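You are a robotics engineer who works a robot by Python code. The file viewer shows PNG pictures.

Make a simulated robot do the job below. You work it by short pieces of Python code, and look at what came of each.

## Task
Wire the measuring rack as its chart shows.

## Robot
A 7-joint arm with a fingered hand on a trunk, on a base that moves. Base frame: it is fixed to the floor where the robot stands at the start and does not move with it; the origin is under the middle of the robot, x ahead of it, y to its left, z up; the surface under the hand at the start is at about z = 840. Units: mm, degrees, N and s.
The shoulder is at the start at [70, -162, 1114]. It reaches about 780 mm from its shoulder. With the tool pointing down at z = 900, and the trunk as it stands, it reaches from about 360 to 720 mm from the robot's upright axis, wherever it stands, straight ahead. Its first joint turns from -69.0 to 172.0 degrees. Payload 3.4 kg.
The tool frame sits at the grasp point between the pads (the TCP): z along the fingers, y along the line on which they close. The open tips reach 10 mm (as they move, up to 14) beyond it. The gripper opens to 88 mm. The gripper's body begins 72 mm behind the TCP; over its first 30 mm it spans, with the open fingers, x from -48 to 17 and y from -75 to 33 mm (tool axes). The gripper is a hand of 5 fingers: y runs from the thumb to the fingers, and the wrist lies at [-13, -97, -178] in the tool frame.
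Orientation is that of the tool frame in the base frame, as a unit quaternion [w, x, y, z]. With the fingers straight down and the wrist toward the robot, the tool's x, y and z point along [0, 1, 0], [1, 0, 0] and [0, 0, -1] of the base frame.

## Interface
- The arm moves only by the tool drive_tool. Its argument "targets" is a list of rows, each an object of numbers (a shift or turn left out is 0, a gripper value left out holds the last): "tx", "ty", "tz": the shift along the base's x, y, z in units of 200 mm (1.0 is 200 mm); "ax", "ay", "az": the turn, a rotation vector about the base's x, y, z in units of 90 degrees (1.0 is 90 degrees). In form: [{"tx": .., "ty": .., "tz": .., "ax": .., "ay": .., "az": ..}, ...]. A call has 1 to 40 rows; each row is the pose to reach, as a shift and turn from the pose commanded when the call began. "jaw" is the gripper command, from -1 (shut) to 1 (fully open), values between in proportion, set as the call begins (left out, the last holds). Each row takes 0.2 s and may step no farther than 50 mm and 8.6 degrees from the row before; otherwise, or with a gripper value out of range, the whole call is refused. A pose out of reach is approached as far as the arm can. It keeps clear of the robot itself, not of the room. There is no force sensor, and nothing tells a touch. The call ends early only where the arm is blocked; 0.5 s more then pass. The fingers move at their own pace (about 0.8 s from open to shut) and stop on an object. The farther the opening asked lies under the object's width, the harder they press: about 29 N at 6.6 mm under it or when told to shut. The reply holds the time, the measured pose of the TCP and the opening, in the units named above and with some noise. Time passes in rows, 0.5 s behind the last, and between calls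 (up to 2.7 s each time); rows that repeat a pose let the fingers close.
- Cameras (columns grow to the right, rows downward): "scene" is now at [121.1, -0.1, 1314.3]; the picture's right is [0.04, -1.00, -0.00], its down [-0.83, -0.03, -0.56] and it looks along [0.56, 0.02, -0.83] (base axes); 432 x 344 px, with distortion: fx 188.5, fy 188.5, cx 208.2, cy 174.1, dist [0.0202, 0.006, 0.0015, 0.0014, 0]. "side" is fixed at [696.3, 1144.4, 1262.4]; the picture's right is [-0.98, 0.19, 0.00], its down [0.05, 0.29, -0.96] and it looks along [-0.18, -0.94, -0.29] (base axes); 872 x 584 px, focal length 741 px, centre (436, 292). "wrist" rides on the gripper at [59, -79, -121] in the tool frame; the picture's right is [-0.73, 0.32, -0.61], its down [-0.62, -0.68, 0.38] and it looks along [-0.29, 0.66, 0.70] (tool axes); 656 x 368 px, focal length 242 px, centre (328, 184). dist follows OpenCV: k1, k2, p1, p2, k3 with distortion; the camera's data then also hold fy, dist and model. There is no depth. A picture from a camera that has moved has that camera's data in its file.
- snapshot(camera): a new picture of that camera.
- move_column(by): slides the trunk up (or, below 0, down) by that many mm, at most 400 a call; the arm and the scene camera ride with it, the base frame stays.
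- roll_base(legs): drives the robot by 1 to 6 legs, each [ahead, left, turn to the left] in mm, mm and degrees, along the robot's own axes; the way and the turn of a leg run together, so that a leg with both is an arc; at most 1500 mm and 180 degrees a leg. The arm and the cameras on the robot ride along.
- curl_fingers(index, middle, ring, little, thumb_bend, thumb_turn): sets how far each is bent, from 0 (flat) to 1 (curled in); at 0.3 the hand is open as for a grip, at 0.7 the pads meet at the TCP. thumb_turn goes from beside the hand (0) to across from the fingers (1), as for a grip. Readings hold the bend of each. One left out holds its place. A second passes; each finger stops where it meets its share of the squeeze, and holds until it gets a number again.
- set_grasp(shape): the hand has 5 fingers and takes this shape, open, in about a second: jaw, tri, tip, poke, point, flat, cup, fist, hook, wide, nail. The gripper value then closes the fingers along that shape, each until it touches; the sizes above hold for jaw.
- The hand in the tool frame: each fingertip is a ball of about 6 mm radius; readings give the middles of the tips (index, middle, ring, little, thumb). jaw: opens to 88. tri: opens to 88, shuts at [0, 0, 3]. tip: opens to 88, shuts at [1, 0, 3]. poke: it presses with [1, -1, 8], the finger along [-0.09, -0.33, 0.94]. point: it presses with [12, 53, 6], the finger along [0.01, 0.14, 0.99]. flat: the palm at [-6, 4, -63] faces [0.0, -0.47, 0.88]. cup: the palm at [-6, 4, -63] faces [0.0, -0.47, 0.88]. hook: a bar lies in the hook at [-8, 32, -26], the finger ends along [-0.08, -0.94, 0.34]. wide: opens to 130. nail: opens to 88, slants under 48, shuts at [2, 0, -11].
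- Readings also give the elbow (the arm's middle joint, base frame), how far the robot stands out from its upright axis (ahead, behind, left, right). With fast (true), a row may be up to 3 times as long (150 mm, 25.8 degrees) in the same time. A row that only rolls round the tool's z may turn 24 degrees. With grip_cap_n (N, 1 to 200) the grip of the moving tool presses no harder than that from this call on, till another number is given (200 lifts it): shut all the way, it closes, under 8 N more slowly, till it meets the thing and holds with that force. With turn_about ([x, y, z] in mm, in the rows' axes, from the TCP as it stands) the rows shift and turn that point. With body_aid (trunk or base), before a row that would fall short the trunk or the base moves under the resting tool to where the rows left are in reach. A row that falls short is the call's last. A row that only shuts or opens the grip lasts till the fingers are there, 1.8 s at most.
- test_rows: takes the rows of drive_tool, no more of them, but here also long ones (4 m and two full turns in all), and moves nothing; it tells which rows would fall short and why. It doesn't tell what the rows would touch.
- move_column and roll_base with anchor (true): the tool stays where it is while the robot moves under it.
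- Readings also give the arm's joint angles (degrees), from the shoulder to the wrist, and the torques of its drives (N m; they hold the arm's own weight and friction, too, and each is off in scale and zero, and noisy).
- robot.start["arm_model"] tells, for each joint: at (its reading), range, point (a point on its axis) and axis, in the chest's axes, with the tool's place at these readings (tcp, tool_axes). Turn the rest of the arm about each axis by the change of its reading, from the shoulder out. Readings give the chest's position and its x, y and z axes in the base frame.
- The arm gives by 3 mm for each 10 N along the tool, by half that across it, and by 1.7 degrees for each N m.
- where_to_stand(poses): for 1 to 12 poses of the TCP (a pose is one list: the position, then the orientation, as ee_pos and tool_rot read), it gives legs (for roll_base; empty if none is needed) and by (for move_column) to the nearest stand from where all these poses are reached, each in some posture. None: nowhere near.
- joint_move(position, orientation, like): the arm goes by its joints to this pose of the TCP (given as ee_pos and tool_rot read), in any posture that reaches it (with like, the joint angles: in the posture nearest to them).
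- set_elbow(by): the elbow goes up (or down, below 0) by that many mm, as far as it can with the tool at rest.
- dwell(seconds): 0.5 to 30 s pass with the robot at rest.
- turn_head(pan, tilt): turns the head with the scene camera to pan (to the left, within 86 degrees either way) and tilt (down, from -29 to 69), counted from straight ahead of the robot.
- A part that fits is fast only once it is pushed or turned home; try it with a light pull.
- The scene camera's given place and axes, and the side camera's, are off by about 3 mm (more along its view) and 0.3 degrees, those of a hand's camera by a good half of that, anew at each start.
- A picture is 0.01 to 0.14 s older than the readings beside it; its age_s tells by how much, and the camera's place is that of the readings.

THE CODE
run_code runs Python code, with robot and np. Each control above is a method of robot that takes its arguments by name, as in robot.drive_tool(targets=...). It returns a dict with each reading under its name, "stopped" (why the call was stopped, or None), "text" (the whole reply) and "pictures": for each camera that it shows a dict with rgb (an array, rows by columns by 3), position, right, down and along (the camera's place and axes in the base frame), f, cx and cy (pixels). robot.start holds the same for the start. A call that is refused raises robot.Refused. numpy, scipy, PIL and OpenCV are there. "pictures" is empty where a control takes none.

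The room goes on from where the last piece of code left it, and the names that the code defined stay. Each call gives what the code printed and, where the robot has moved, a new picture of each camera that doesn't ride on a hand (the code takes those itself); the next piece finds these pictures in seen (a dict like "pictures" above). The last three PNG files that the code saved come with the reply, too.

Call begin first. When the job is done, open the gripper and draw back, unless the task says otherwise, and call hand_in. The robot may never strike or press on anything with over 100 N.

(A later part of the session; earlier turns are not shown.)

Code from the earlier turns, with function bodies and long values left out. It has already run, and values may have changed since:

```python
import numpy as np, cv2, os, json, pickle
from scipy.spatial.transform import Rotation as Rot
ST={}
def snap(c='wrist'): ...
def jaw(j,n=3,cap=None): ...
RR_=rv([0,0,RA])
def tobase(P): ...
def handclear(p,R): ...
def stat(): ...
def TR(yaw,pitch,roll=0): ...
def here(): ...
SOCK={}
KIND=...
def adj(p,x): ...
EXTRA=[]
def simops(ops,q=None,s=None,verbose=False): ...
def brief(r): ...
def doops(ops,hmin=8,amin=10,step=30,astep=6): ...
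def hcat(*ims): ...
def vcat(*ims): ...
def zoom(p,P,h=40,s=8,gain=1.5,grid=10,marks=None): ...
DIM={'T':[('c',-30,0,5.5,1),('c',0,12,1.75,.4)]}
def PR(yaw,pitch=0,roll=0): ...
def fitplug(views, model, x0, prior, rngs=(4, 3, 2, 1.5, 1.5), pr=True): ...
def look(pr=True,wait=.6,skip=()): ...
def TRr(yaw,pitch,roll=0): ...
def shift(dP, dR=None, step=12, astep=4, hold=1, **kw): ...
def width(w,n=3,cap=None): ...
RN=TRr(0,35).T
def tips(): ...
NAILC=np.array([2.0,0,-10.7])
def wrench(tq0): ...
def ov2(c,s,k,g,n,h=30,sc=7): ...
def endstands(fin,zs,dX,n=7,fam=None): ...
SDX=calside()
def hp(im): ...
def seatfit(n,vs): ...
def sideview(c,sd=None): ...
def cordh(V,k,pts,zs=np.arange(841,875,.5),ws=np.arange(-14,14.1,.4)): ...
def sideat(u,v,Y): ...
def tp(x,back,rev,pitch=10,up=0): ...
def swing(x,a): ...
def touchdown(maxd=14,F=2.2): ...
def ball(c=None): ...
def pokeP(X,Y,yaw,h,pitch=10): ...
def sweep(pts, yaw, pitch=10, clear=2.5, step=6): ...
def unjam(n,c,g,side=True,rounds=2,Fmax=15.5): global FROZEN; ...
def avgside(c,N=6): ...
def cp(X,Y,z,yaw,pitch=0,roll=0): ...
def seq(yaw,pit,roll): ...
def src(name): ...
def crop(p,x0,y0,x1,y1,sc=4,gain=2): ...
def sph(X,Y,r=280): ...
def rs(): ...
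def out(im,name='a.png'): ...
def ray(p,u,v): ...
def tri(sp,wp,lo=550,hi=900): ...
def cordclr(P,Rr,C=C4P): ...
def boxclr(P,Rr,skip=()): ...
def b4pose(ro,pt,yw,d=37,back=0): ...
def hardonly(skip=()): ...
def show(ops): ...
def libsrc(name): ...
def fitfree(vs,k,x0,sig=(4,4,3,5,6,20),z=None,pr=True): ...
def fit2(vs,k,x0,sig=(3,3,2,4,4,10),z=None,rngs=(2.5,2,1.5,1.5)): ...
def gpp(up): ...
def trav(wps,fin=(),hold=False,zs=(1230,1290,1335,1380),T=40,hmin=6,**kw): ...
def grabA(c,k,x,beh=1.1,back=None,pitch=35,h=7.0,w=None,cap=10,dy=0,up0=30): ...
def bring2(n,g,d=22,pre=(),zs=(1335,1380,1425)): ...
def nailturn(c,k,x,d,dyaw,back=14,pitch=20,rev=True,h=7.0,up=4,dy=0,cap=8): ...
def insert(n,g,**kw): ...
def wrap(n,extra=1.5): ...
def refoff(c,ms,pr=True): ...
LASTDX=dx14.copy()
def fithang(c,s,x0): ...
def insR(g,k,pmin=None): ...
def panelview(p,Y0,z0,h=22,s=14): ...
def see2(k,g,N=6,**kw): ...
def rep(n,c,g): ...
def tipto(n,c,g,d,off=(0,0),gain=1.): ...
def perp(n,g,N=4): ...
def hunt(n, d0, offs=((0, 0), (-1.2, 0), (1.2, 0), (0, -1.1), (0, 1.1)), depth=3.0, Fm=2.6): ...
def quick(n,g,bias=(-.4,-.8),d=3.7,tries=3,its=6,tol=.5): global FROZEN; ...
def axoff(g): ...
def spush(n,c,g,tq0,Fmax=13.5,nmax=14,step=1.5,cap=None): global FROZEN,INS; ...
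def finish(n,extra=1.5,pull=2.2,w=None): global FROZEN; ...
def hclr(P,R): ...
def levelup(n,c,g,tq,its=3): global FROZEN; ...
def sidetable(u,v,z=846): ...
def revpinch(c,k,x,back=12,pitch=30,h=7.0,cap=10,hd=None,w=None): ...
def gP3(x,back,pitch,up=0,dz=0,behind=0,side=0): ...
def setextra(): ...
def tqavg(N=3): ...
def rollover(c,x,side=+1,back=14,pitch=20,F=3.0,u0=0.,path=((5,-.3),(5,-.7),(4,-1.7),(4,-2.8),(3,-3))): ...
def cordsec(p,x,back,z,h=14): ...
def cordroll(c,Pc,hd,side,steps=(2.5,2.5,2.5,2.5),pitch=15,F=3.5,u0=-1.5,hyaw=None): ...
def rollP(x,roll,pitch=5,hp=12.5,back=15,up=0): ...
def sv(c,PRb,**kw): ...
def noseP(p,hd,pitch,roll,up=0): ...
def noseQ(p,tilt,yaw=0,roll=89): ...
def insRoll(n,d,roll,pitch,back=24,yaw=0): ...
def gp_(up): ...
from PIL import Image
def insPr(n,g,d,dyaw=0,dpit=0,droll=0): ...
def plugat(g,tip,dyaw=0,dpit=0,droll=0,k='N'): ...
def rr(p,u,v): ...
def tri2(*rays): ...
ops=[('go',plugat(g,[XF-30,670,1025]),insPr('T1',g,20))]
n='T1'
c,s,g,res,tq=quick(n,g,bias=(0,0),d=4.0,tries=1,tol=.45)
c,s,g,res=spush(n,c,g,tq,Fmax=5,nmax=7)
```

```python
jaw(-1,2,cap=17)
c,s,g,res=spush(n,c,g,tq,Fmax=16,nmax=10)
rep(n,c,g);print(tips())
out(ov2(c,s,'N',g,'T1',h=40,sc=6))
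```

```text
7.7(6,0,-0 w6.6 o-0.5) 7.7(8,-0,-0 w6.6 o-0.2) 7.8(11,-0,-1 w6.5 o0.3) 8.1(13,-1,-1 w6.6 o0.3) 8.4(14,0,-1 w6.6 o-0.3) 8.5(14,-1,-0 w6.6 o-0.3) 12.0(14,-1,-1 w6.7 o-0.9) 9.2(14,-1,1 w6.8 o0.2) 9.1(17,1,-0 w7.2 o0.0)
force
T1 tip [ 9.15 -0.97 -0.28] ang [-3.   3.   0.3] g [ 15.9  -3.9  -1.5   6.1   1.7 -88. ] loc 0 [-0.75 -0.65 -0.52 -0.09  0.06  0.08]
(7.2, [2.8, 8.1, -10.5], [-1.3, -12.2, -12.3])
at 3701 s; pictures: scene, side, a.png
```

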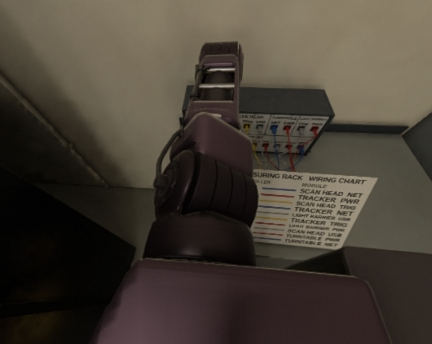

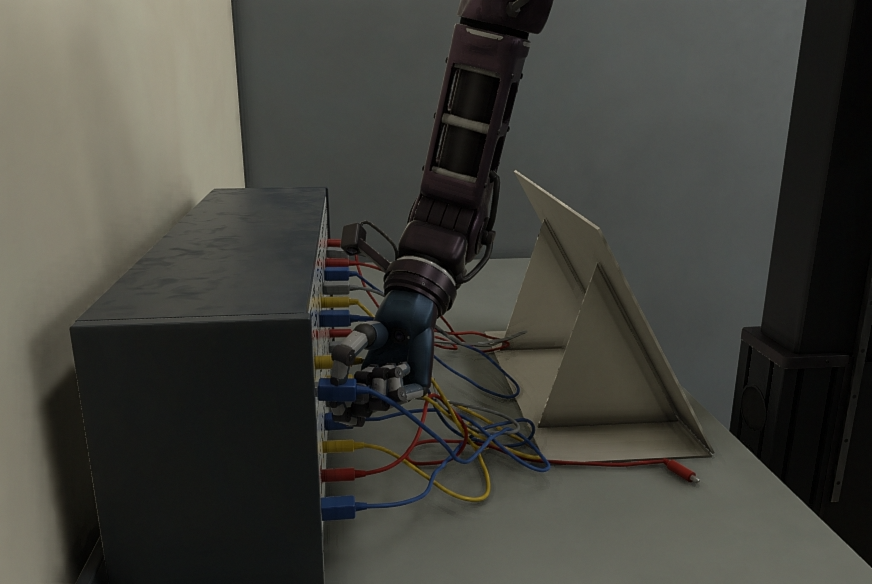

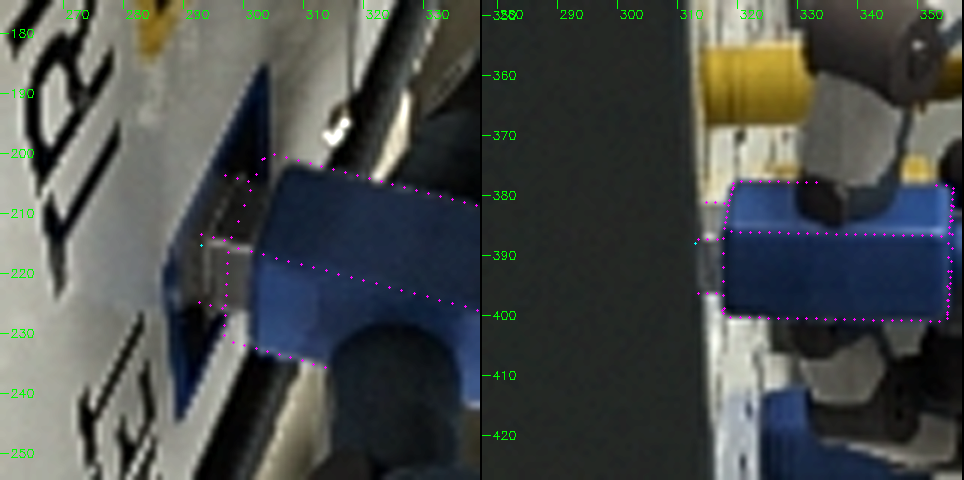

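```python
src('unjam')
a=c['rgb'].copy()
shift([-4,0,0],step=2);print(wrench(tq).round(1))
FROZEN=True
try: c,s,g=see2('N',g,N=4,sp=2,spit=4);rep(n,c,g)
finally: FROZEN=False
Image.fromarray(a).resize((1312,736),Image.LANCZOS).save('/tmp/a1.png')
out(hcat(zoom(s,SOCK[n]-[40,0,0],70,5,gain=2),zoom(c,SOCK[n]-[10,0,0],50,7,gain=2)))
print(hclr(*here()))
```

```text
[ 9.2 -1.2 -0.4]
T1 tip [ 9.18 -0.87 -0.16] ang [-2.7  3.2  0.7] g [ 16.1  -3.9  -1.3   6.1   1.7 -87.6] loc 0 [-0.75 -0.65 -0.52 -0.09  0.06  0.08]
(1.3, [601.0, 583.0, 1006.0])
at 3703 s; pictures: scene, side, a1.png, a.png
```

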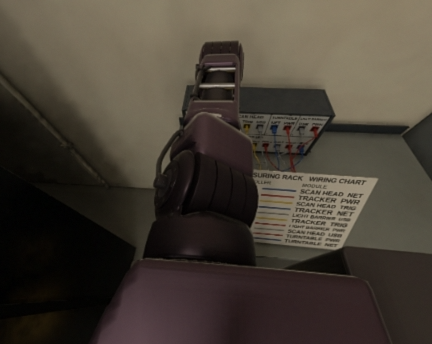

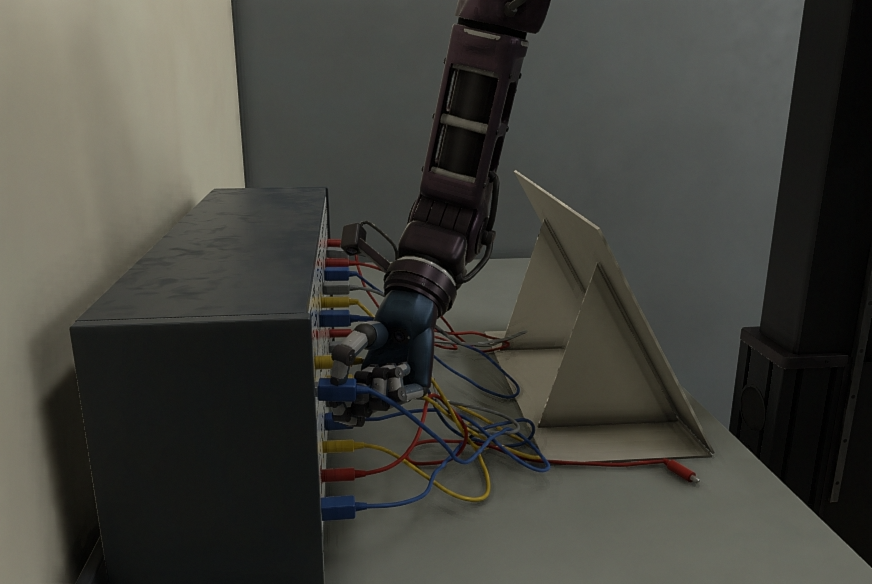

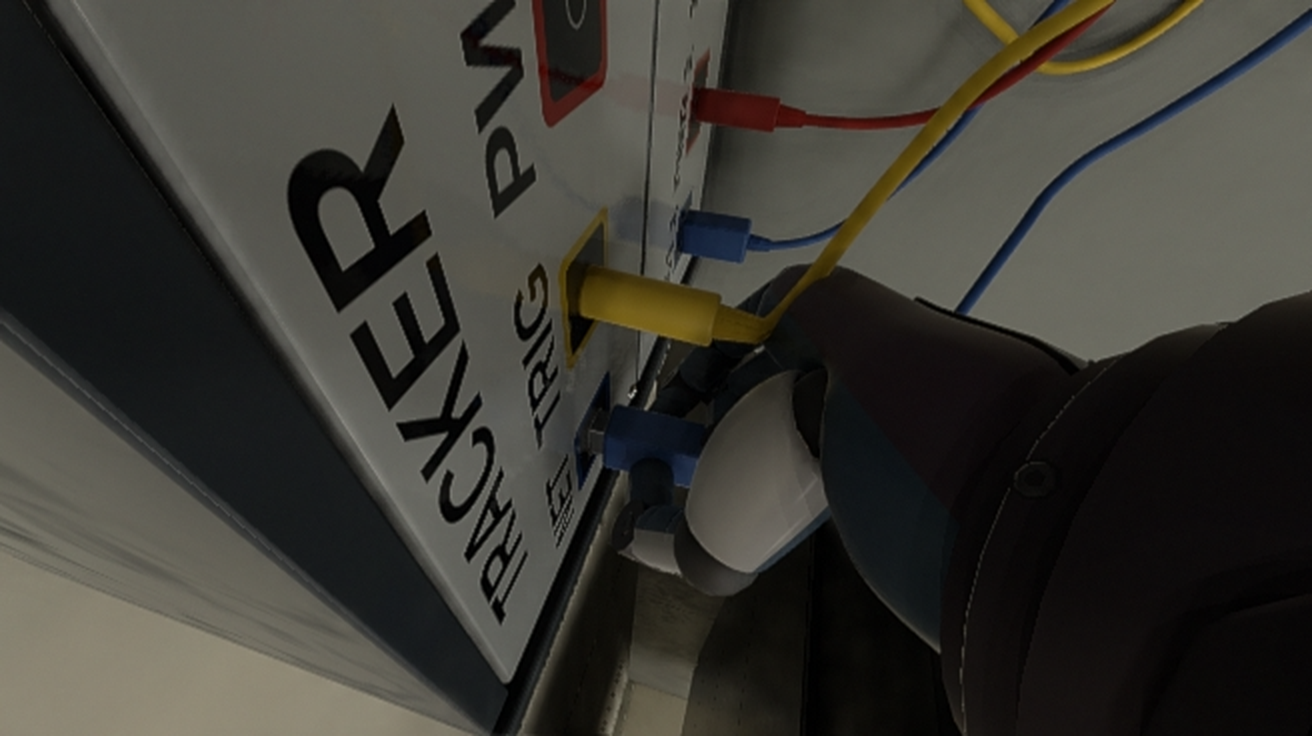

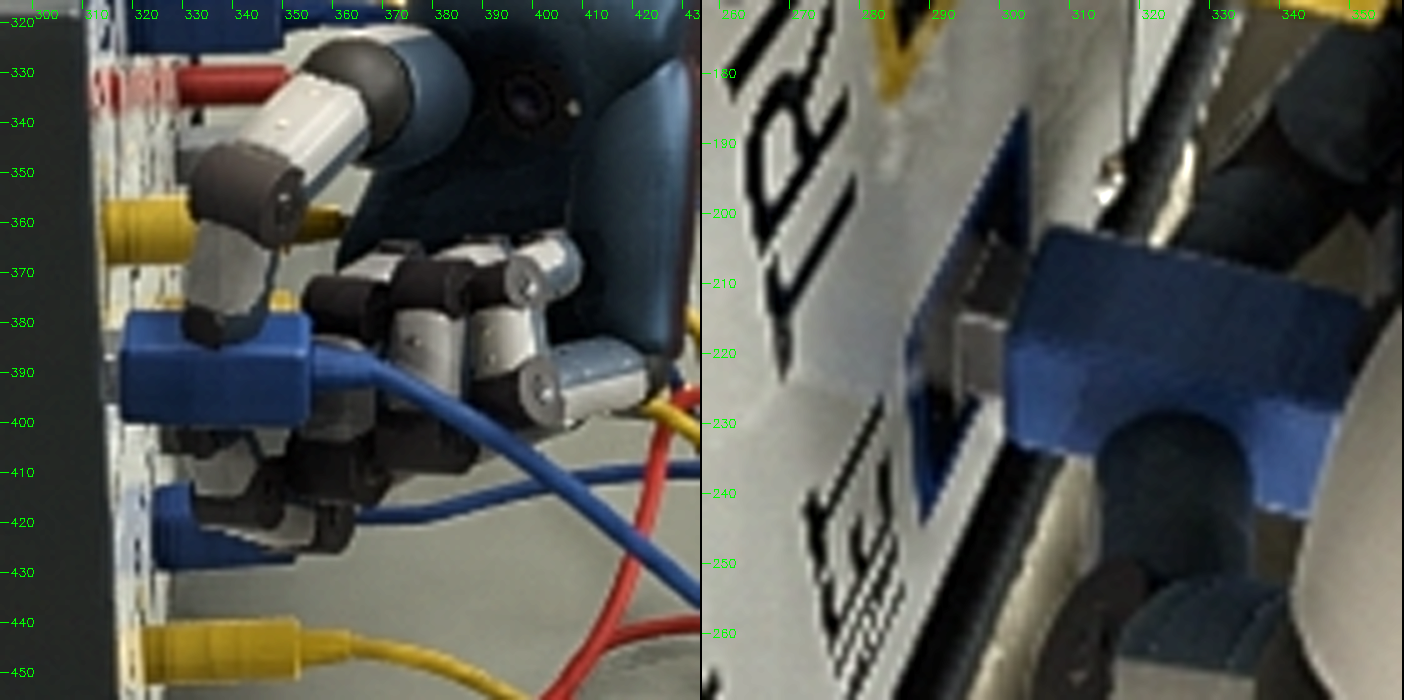

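```python
for i in range(5):
    f=wrench(tq)[0]
    if f<1.5: break
    shift([-max(.8,f/2.6),0,0],step=2)
print(wrench(tq).round(1))
width(21,5);shift([-10,0,0],step=4)
c=look(pr=False);s=avgside(c,6);x=seatfit(n,[sideview(c,s)]);x2=seatfit(n,[c,sideview(c,s)]);print(x.round(1),x2.round(1),c['n'],tips())
out(hcat(zoom(s,SOCK[n]-[40,0,0],60,6,gain=2),zoom(c,SOCK[n]-[10,0,0],50,7,gain=2)))
for pit in (42,46,50,54):
    P,R=insRoll(n,-11.7,90,pit,back=24);print(pit,hclr(P,R)[0],hclr(P+[4,0,0],R)[0],brief(simops([('go',(P,R))])))
```

```text
[-0.2 -1.4  0.9]
[-1.1 -0.   0.1  1.9  3.7 12.8] [-1.3  2.1  0.   2.   0.9 10.4] 150 (21.4, [1.8, 16.6, -10.5], [2.3, -17.2, -12.5])
42 4.9 4.0 {'ok': True, 'mm': 19, 'arm': 89, 'hand': 5, 'leg': 999, 'q': array([  36.,   92., -128.,   86.,  -54.,  -52.,    8.]), 'me': 19, 's': array([ -24.,  485.,   90., 1386.])}
46 6.6 5.2 {'ok': True, 'mm': 19, 'arm': 86, 'hand': 4, 'leg': 999, 'q': array([  37.,   93., -127.,   88.,  -49.,  -51.,    4.]), 'me': 20, 's': array([ -24.,  485.,   90., 1386.])}
50 8.7 7.0 {'ok': True, 'mm': 20, 'arm': 83, 'hand': 5, 'leg': 999, 'q': array([  38.,   93., -126.,   90.,  -42.,  -50.,    1.]), 'me': 21, 's': array([ -24.,  485.,   90., 1386.])}
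54 11.0 9.0 {'ok': True, 'mm': 20, 'arm': 82, 'hand': 4, 'leg': 999, 'q': array([  38.,   93., -125.,   92.,  -36.,  -50.,   -3.]), 'me': 22, 's': array([ -24.,  485.,   90., 1386.])}
at 3709 s; pictures: scene, side, a.png
```

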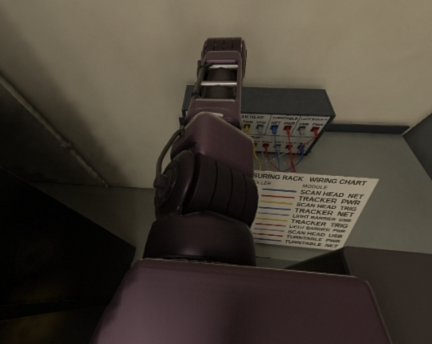

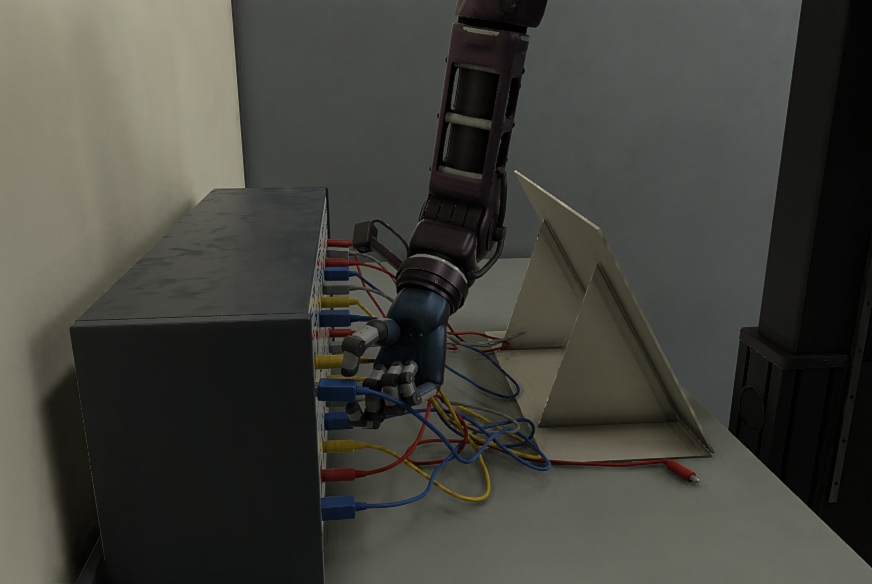

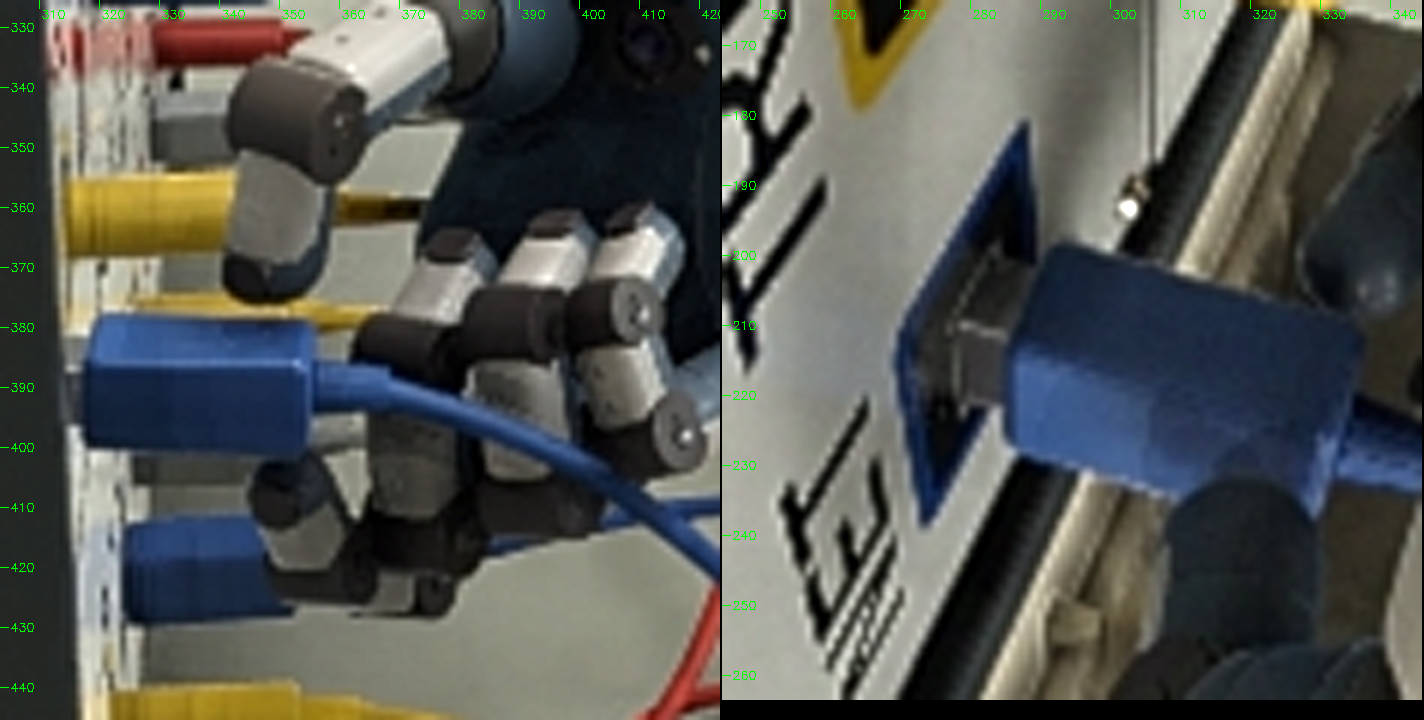

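```python
P,R=insRoll(n,-8.9,90,46,back=23.5);P=P+[0,0.3,-1.0]
sv(c,(P,R),step=3,astep=2);c=look(pr=False);print(c['n'],(c['P']+c['R']@NAILC-SOCK[n]).round(1))
sv(c,(P,R),step=3,astep=2);c=look(pr=False);print(c['n'],(c['P']+c['R']@NAILC-SOCK[n]).round(1))
tq=np.array(ST['joint torques'])
s=sideview(c,avgside(c,4)) if False else sideview(c)
im0=hcat(zoom(s,SOCK[n]-[30,0,0],45,6,gain=2),zoom(c,SOCK[n]-[15,0,0],45,6,gain=2))
jaw(-1,8,cap=5);jaw(-1,3,cap=10);print(tips(),wrench(tq).round(1))
c=look(pr=False)
Rw=PR(-1.5,2,0);o=SOCK[n]+[-2.8,0,0];Rl=RN.T@c['R'].T@Rw;a=Rot.from_matrix(Rl).as_euler('ZYX',degrees=True)
g=np.r_[c['R'].T@(o-c['P']),a[0],-a[1],a[2]];print(g.round(1))
c,s,g=see2('N',g,N=4,sp=2,spit=4);rep(n,c,g);print(axoff(g))
out(vcat(im0,ov2(c,s,'N',g,'T1',h=45,sc=6)))
```

```text
175 [-27.4  -1.   -0.9]
187 [-27.4  -0.5  -1.4]
(9.1, [3.3, 9.2, -9.9], [1.8, -12.7, -11.3]) [-1.  -2.   0.9]
[ 19.   -1.6   6.4   1.9  -9.9 -89.9]
T1 tip [8.94 0.24 0.31] ang [-5.5  1.2  2. ] g [ 16.8  -1.6   6.2   1.1  -6.  -88.2] loc 186 [-0.12 -1.43 -0.93 -0.1  -0.01  0.08]
2.4
at 3718 s; pictures: scene, side, a.png
```

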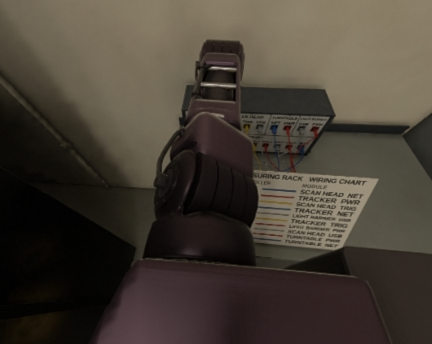

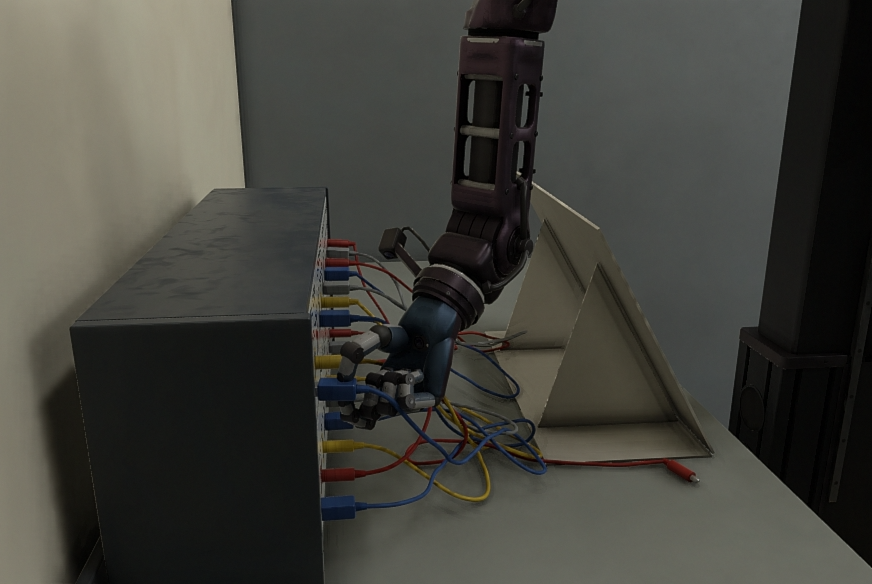

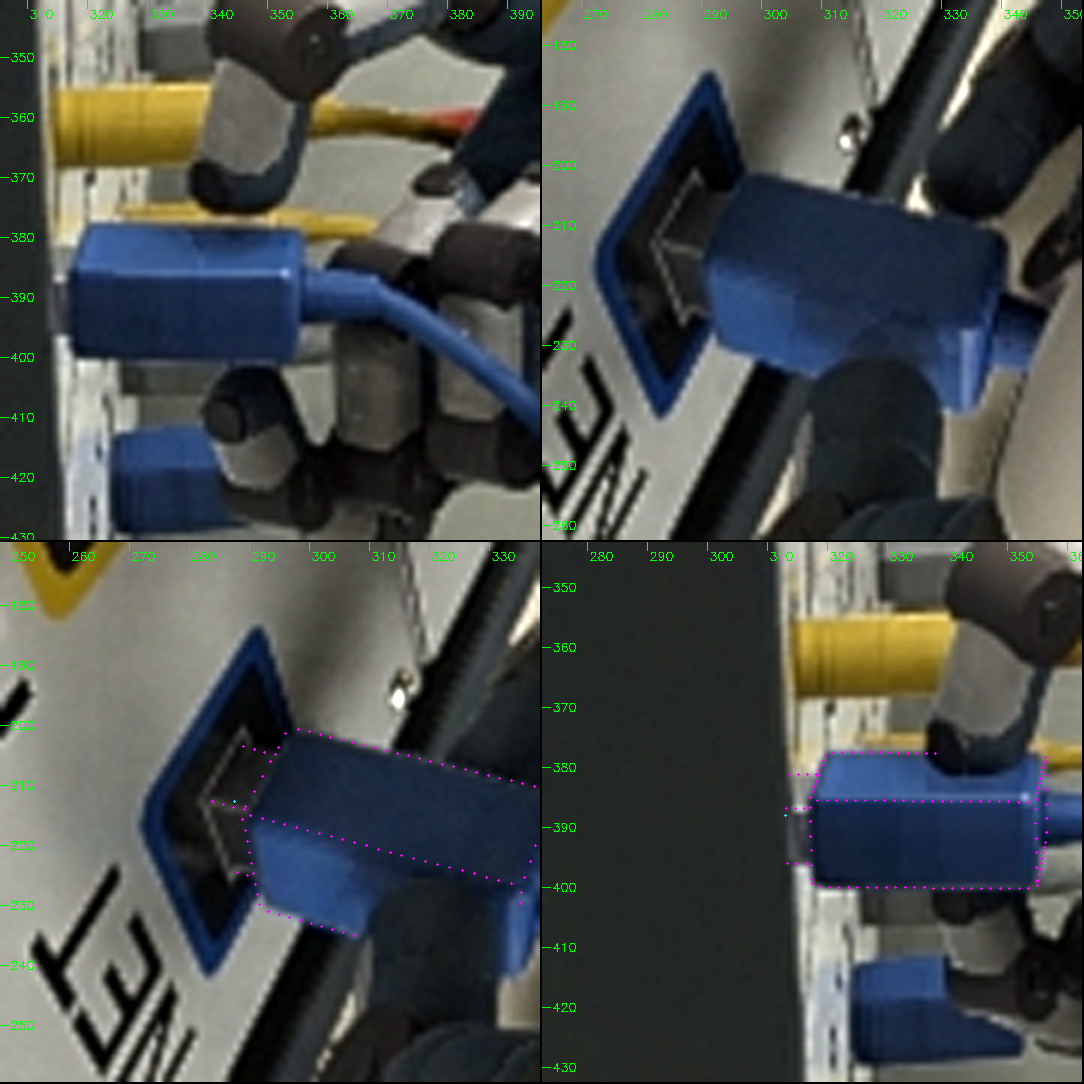

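```python
jaw(-1,2,cap=14)
for d in (0,-1.2,-1.2,-1.2):
    if d: shift([0,d,0],step=2)
    c,s,g=see2('N',g,N=4,sp=2,spit=4);rep(n,c,g);print(axoff(g),wrench(tq).round(1),tips(),(c['P']+c['R']@NAILC-SOCK[n]).round(1))
out(ov2(c,s,'N',g,'T1',h=45,sc=6))
```

```text
T1 tip [ 8.71 -0.52  0.17] ang [-7.2  2.6  0.9] g [ 19.   -2.6   5.5   3.1  -4.3 -89.5] loc 202 [-0.4  -1.07  0.21 -0.11  0.11  0.05]
3.9 [ 1.4 -3.6  3.5] (9.1, [10.9, 9.3, -9.1], [3.0, -13.0, -12.6]) [-28.1   2.3  -2.9]
T1 tip [ 8.71 -0.53  0.18] ang [-7.2  2.8  0.9] g [ 18.8  -2.7   5.5   3.2  -4.2 -89.4] loc 203 [-0.44 -1.04  0.24 -0.12  0.11  0.05]
4.0 [ 1.5 -4.5  2.8] (9.1, [10.9, 9.3, -9.1], [3.0, -13.0, -12.6]) [-28.1   2.1  -3. ]
T1 tip [ 8.85 -0.3   0.22] ang [-6.5  2.9  0.8] g [ 18.5  -2.8   5.8   3.3  -4.9 -89.5] loc 202 [-0.76 -0.22  0.63 -0.09  0.07  0.06]
4.1 [ 1.6 -5.7  2.5] (9.4, [10.9, 9.3, -9.1], [3.0, -13.0, -12.6]) [-27.8   1.8  -3.1]
T1 tip [ 8.83 -0.28  0.2 ] ang [-6.1  3.   0.7] g [ 18.   -2.8   5.9   3.4  -5.3 -89.6] loc 200 [-0.7  -0.25  0.6  -0.1   0.09  0.08]
4.3 [ 2.2 -6.6  1.8] (9.0, [10.9, 9.3, -9.1], [3.0, -13.0, -12.6]) [-27.7   1.3  -3.2]
at 3722 s; pictures: scene, side, a.png
```

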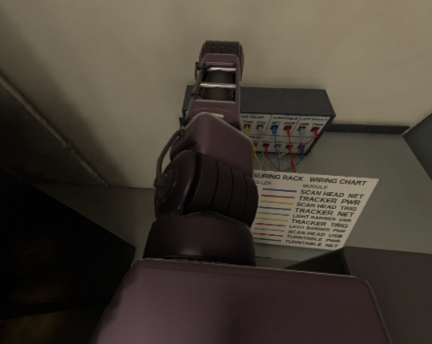

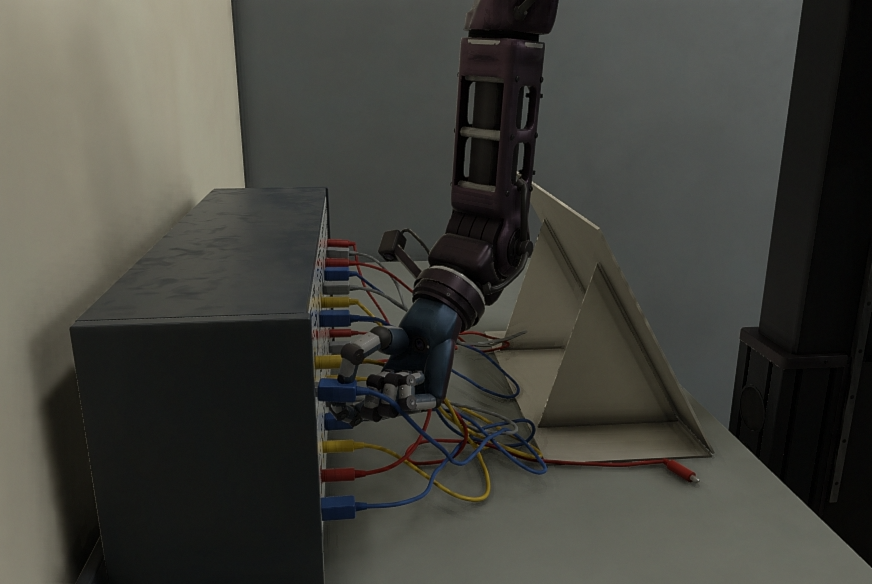

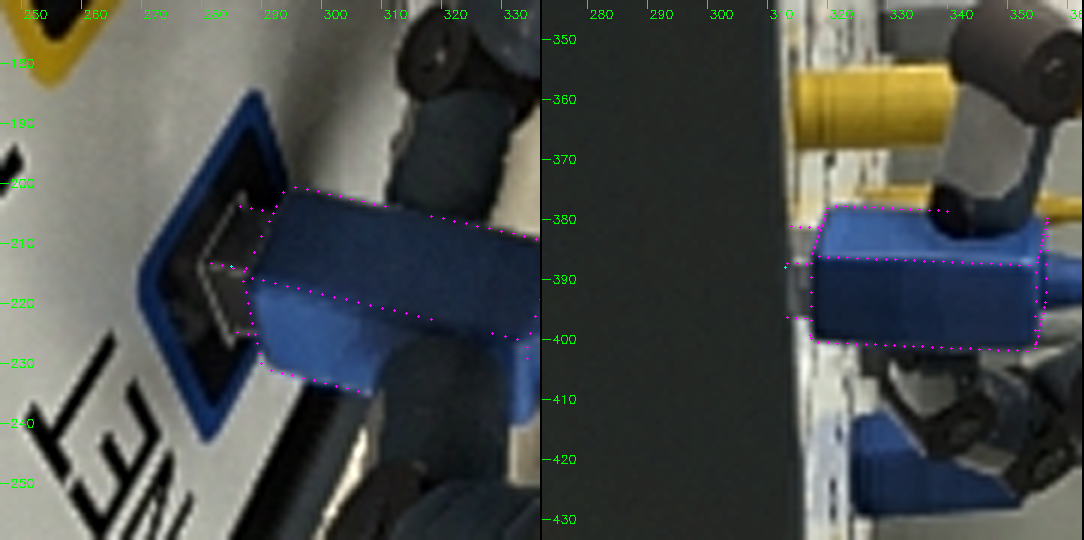

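```python
shift([0,2.4,0],step=2);width(23,6);print(tips(),wrench(tq).round(1))
shift([-8,0,0],step=4);print(wrench(tq).round(1))
c=look(pr=False);s=sideview(c,avgside(c,6)) if False else avgside(c,6)
def seatfit2(n,vs,x0=0):
    k=KIND[n];model=lambda x,i:(DIM[k][:1],SOCK[n]+x[:3],PR(x[3],x[4],x[5]),dict(vs[i]))
    z=np.array([x0,0,0,0,0,0.])
    return fitplug(vs,model,z,lambda x:(x-z)/np.array([3,.3,.4,4,6,2]),pr=False,rngs=(2,1.5,1.5))
print(seatfit2(n,[c,s],-3).round(1),seatfit2(n,[s],-3).round(1),seatfit2(n,[c],-3).round(1),'T2',seatfit2('T2',[c,s]).round(1))
out(hcat(zoom(s,SOCK[n]-[30,0,0],50,6,gain=2),zoom(c,SOCK[n]-[15,20,0],75,4,gain=2)))
```

```text
(22.6, [2.0, 17.7, -10.3], [0.9, -17.3, -10.7]) [-0.  -0.6 -2.5]
[-2.6 -2.9 -2.6]
[-2.3  3.  -2.   6.7 -8.7  3.1] [-3.7 30.2 10.   4.7 -9.6  6.1] [-2.3 -0.  -0.2 -1.1 -3.4 -0.1] T2 [ 0.5 -0.1  0.3 -0.3  3.5 -0. ]
at 3727 s; pictures: scene, side, a.png
```

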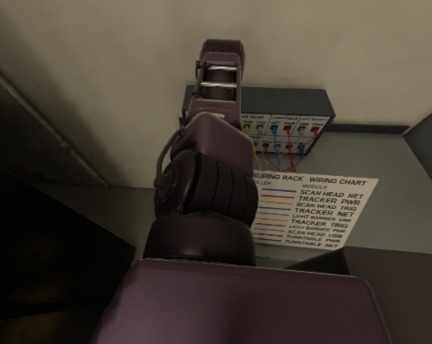

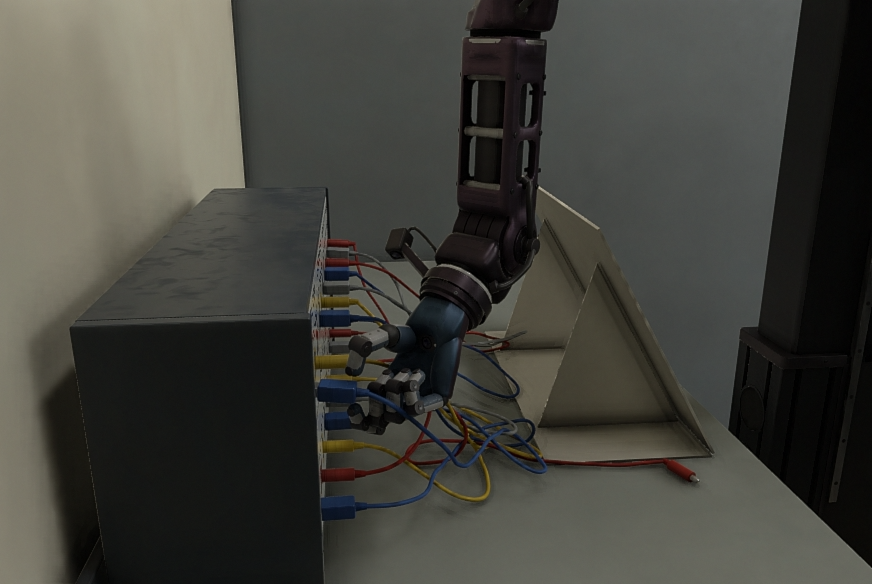

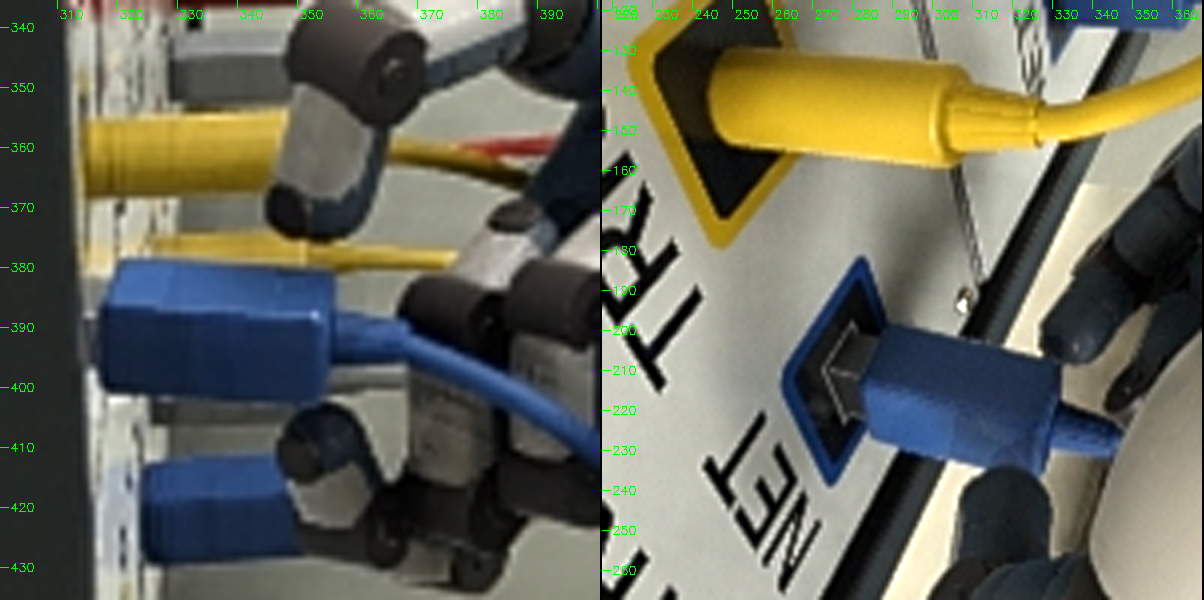

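```python
P,R=here()
for d in ([-12,-10,0],[-26,-18,0],[-45,-18,8]): print(hclr(P+d,R))
shift([-12,-10,0],step=5);shift([-14,-8,0],step=6);shift([-20,0,10],step=8);stat()
s=snap('side');out(zoom(adj(s,SDX),SOCK[n]-[60,0,0],90,4,gain=2))
def upP(n,gap,back,pitch,yaw=0,dz=0.):
    R=TRr(yaw,pitch,0);return SOCK[n]+[-gap-back,0,dz]-R@NAILC,RR_@R
fin=[upP(n,3,23,32,0,25),upP(n,3,23,32),upP(n,-6,23,32)]
print(endstands(fin,(1290,1335,1380,1425),(0,-50,-110),8))
```

```text
(21.1, [601.0, 583.0, 1006.0])
(27.3, [601.0, 583.0, 1006.0])
(39.5, [601.0, 583.0, 1006.0])
t 3730.8 P [ 574.6  637.6 1022.6] ypr [ 140.3 -173.1   89.5] q [  34.   95. -126.  103.  -44.  -61.   -5.] elb [ 441.  537. 1385.] w 22.5 stand [ -26.  485.   90. 1386.] clr ('chart', 27.4)
[(np.float64(24.74162380963885), -155, 825, 1290), (np.float64(21.524957142972184), -55, 790, 1335), (np.float64(19.808290476305515), -55, 790, 1425), (np.float64(19.708290476305514), -175, 755, 1290), (np.float64(18.908290476305513), -165, 650, 1290), (np.float64(17.791709523694486), 25, 475, 1335), (np.float64(16.708290476305518), -115, 755, 1380), (np.float64(16.07495714297218), -105, 790, 1290)]
at 3731 s; pictures: scene, side, a.png
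```

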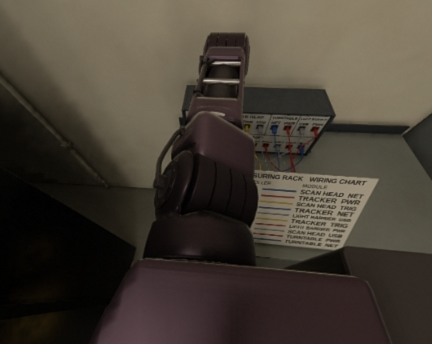

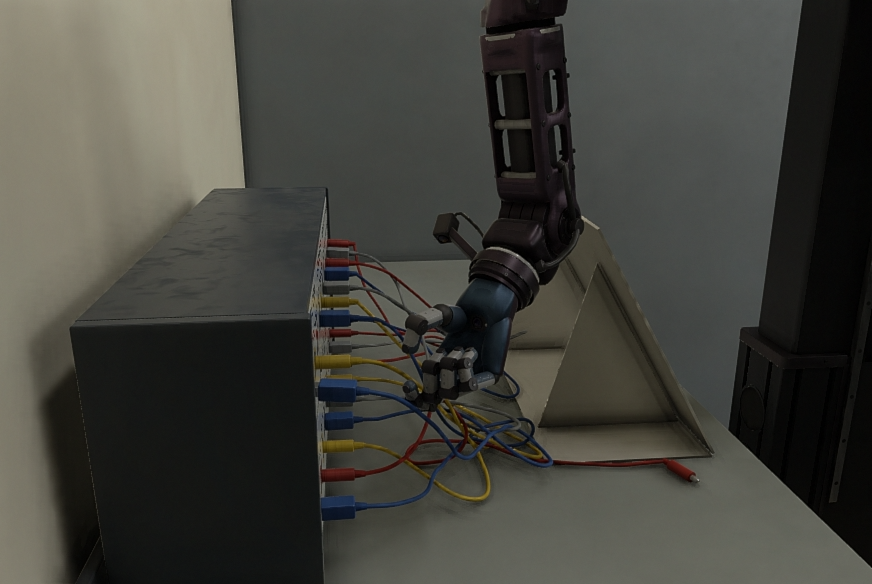

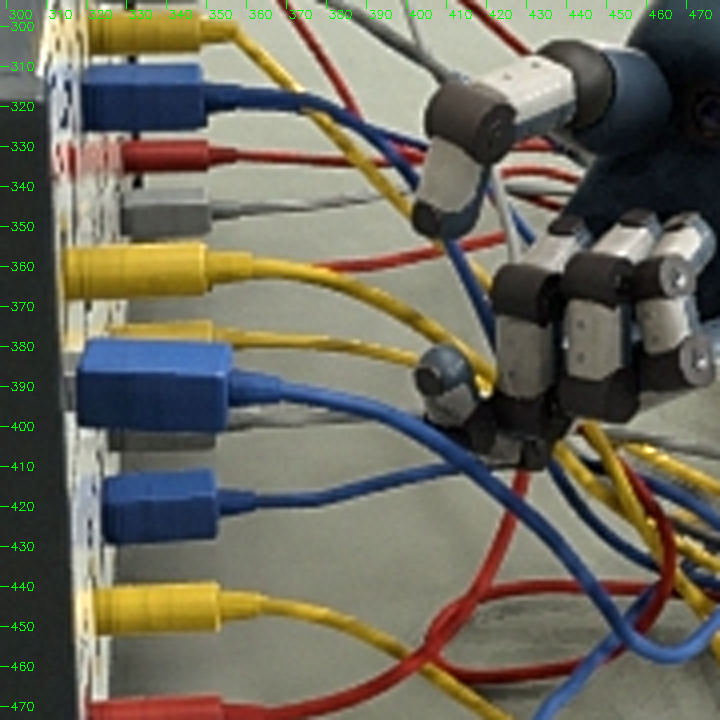

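```python
setextra();EXTRA.append((SOCK['T1']-[52,9,8],SOCK['T1']+[0,9,8]));EXTRA.append((np.array([550,635,975.]),np.array([596,660,1014.])))
best=[]
for st in [(25,475,1335),(25,450,1335),(0,500,1335),(25,475,1380),(25,420,1335),(25,420,1380),(-25,484,1380),(-25,484,1335),(25,475,1290)]:
  for yaw in (0,6):
    fin=[upP(n,3,23,32,yaw,25),upP(n,3,23,32,yaw),upP(n,-6,23,32,yaw)]
    ops=[('go',([578,660,1055],TR(0,42,70))),('go',([578,660,1060],TR(8,38,25))),('anchor',st[0],st[1]),('acol',st[2]),('go',([590,650,1050],TR(yaw,34,0)))]
    r=simops(ops)
    if r['ok']:
        r2=simops([('go',*fin)],q=r['q'],s=r['s']);print(st,yaw,r['mm'],r['arm'],r['hand'],r2['ok'],r2['mm'],r2['q'])
    else: print(st,yaw,'no',r['q'])
```

```text
(25, 475, 1335) 0 4 46 6 True 4 [ -32.  100.  -23.   92.   74.  -77. -155.]
(25, 475, 1335) 6 7 46 6 True 8 [ -30.  103.  -29.   96.   71.  -72. -155.]
(25, 450, 1335) 0 1 46 6 True 2 [ -49.  101.   -5.   88.   76.  -79. -157.]
(25, 450, 1335) 6 1 46 6 True 1 [ -37.   98.  -14.   92.   69.  -79. -158.]
(0, 500, 1335) 0 16 46 6 True 14 [ -35.  105.  -31.   89.   79.  -66. -158.]
(0, 500, 1335) 6 19 46 6 True 16 [ -33.  106.  -35.   93.   74.  -62. -156.]
(25, 475, 1380) 0 1 46 6 False 1 [ -65.  100.    4.   88.   74.  -72. -151.]
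(25, 475, 1380) 6 2 46 6 False 1 [  14.   89.  -65.   91.   60.  -80. -157.]
(25, 420, 1335) 0 1 46 6 True 3 [ -62.  110.    2.   83.   85.  -73. -158.]
(25, 420, 1335) 6 1 46 6 True 3 [ -57.  107.    0.   87.   77.  -74. -158.]
(25, 420, 1380) 0 1 46 6 False 1 [ -65.  115.    0.   88.   88.  -69. -151.]
(25, 420, 1380) 6 1 46 6 False 1 [ -65.  112.   -0.   87.   82.  -67. -154.]
(-25, 484, 1380) 0 1 46 6 True 1 [   1.   84.  -47.   72.   63.  -80. -170.]
(-25, 484, 1380) 6 5 46 6 True 2 [ -20.   85.  -27.   77.   58.  -77. -170.]
(-25, 484, 1335) 0 13 46 6 True 6 [ -39.  100.  -19.   80.   77.  -71. -166.]
(-25, 484, 1335) 6 16 46 6 True 7 [ -34.  102.  -28.   84.   74.  -66. -165.]
(25, 475, 1290) 0 15 46 6 True 16 [ -33.  116.  -33.   97.   87.  -64. -155.]
(25, 475, 1290) 6 17 46 6 True 18 [ -31.  117.  -37.  101.   81.  -62. -154.]
at 3731 s; pictures: none, as the robot has not moved
```

```python
ops=[('go',([578,650,1055],TR(0,42,78))),('go',([578,660,1062],TR(8,38,25))),('anchor',0,502),('acol',1330),('go',([592,648,1050],TR(4,34,0)))]
r=simops(ops);print(brief(r))
doops(ops,hmin=3,step=20,astep=6);width(27,4);stat()
c=look(pr=False);s=avgside(c,6);print(c['n'],seatfit2(n,[c,s],-3).round(1))
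out(hcat(zoom(s,SOCK[n]-[30,0,0],50,6,gain=2),zoom(c,SOCK[n]-[15,0,0],50,6,gain=2)))
```

```text
{'ok': True, 'mm': 21, 'arm': 48, 'hand': 8, 'leg': 63, 'q': array([ -40.,  126.,  -40.,  108.,   83.,  -50., -144.]), 'me': 21, 's': array([   0.,  502.,   90., 1330.])}
t 3740.4 P [ 593.5  649.5 1049.2] ypr [ 4.  34.1  0.1] q [ -45.  130.  -40.  108.   86.  -45. -143.] elb [ 409.  715. 1444.] w 26.3 stand [  -0.  503.   90. 1329.] clr ('rack', 158.1)
15 [-4.6  1.5 -0.2 -3.   4.5  0.5]
at 3741 s; pictures: scene, side, a.png
```

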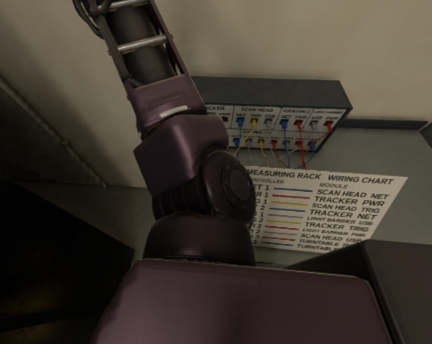

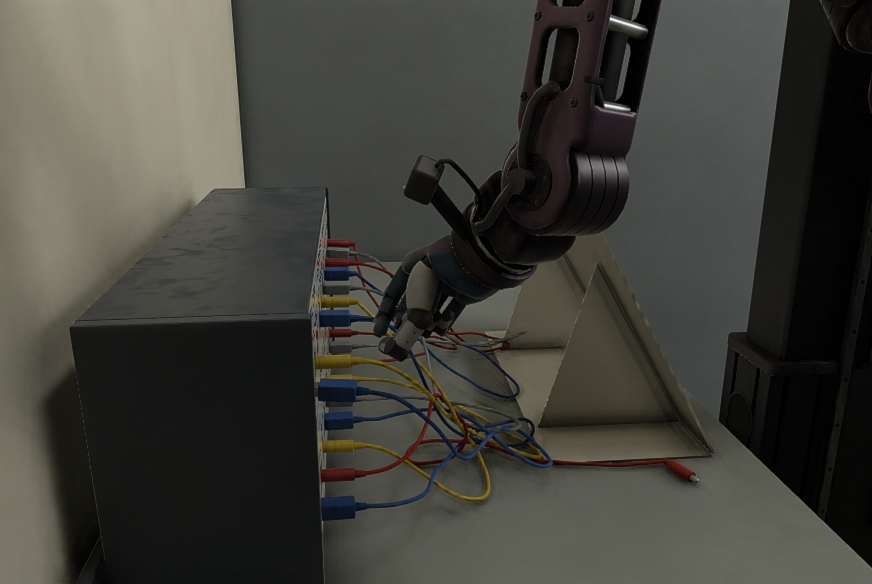

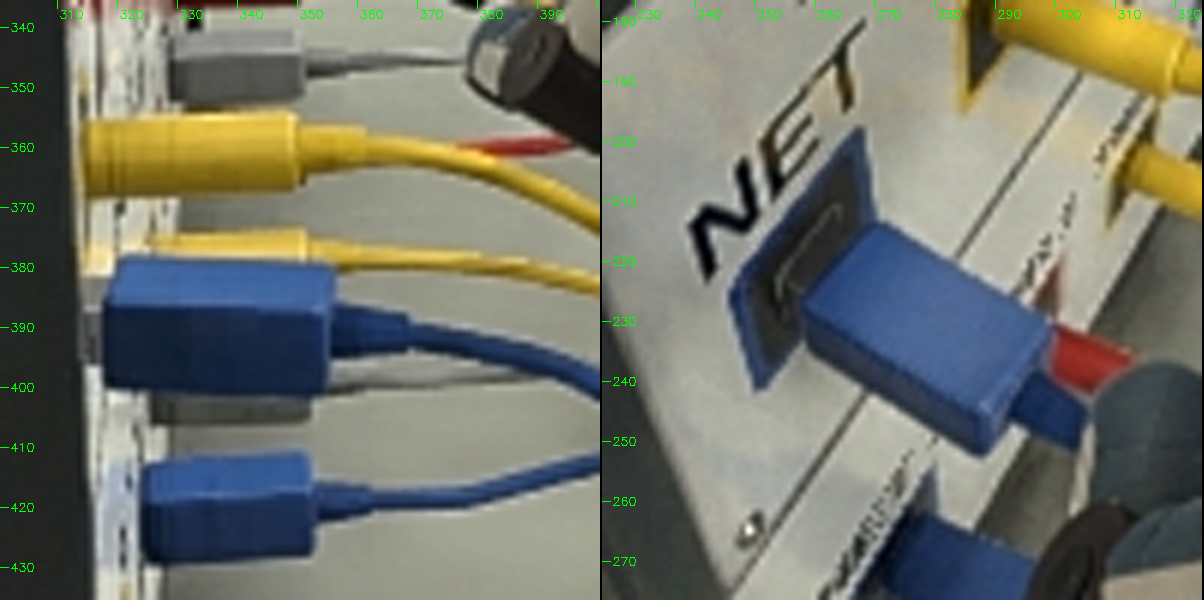

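```python
hardonly()
LASTDX[:]=0;c=look();
T=lambda dz:upP(n,2.8,23.5,30,2,dz)
print(hclr(*T(0)),hclr(T(0)[0]+[6,0,0],T(0)[1]),{k:round(v) for k,v in handclear(tobase(T(0)[0]+[6,0,0]),T(0)[1]).items()})
sv(c,T(16),step=6);c=look();print((c['P']+c['R']@NAILC-SOCK[n]).round(1))
s=avgside(c,4);x=seatfit2(n,[c,s],-3);print(x.round(1))
sv(c,T(7),step=4);c=look();print((c['P']+c['R']@NAILC-SOCK[n]).round(1))
s=sideview(c)
out(hcat(zoom(s,SOCK[n]-[30,0,0],50,6,gain=2),zoom(c,SOCK[n]-[15,0,0],50,6,gain=2)))
```

```text
loc 15 [ 0.45 -0.59  0.69 -0.05 -0.02 -0.11] rms 0.04
(9.4, [601.0, 583.0, 1006.0]) (9.4, [601.0, 583.0, 1006.0]) {'chart': 235, 'rack': 15, 'table': 168, 'back': 209, 'right': 1045}
loc 6 [ 0.45  0.12  0.14  0.   -0.02 -0.01] rms 0.05
[-26.7  -0.4  16.2]
[-4.9  0.2 -1.  -7.4  2.4  2. ]
loc 7 [ 0.49 -0.07  0.44 -0.03 -0.01  0.  ] rms 0.03
[-26.3   0.5   6.9]
at 3746 s; pictures: scene, side, a.png
```

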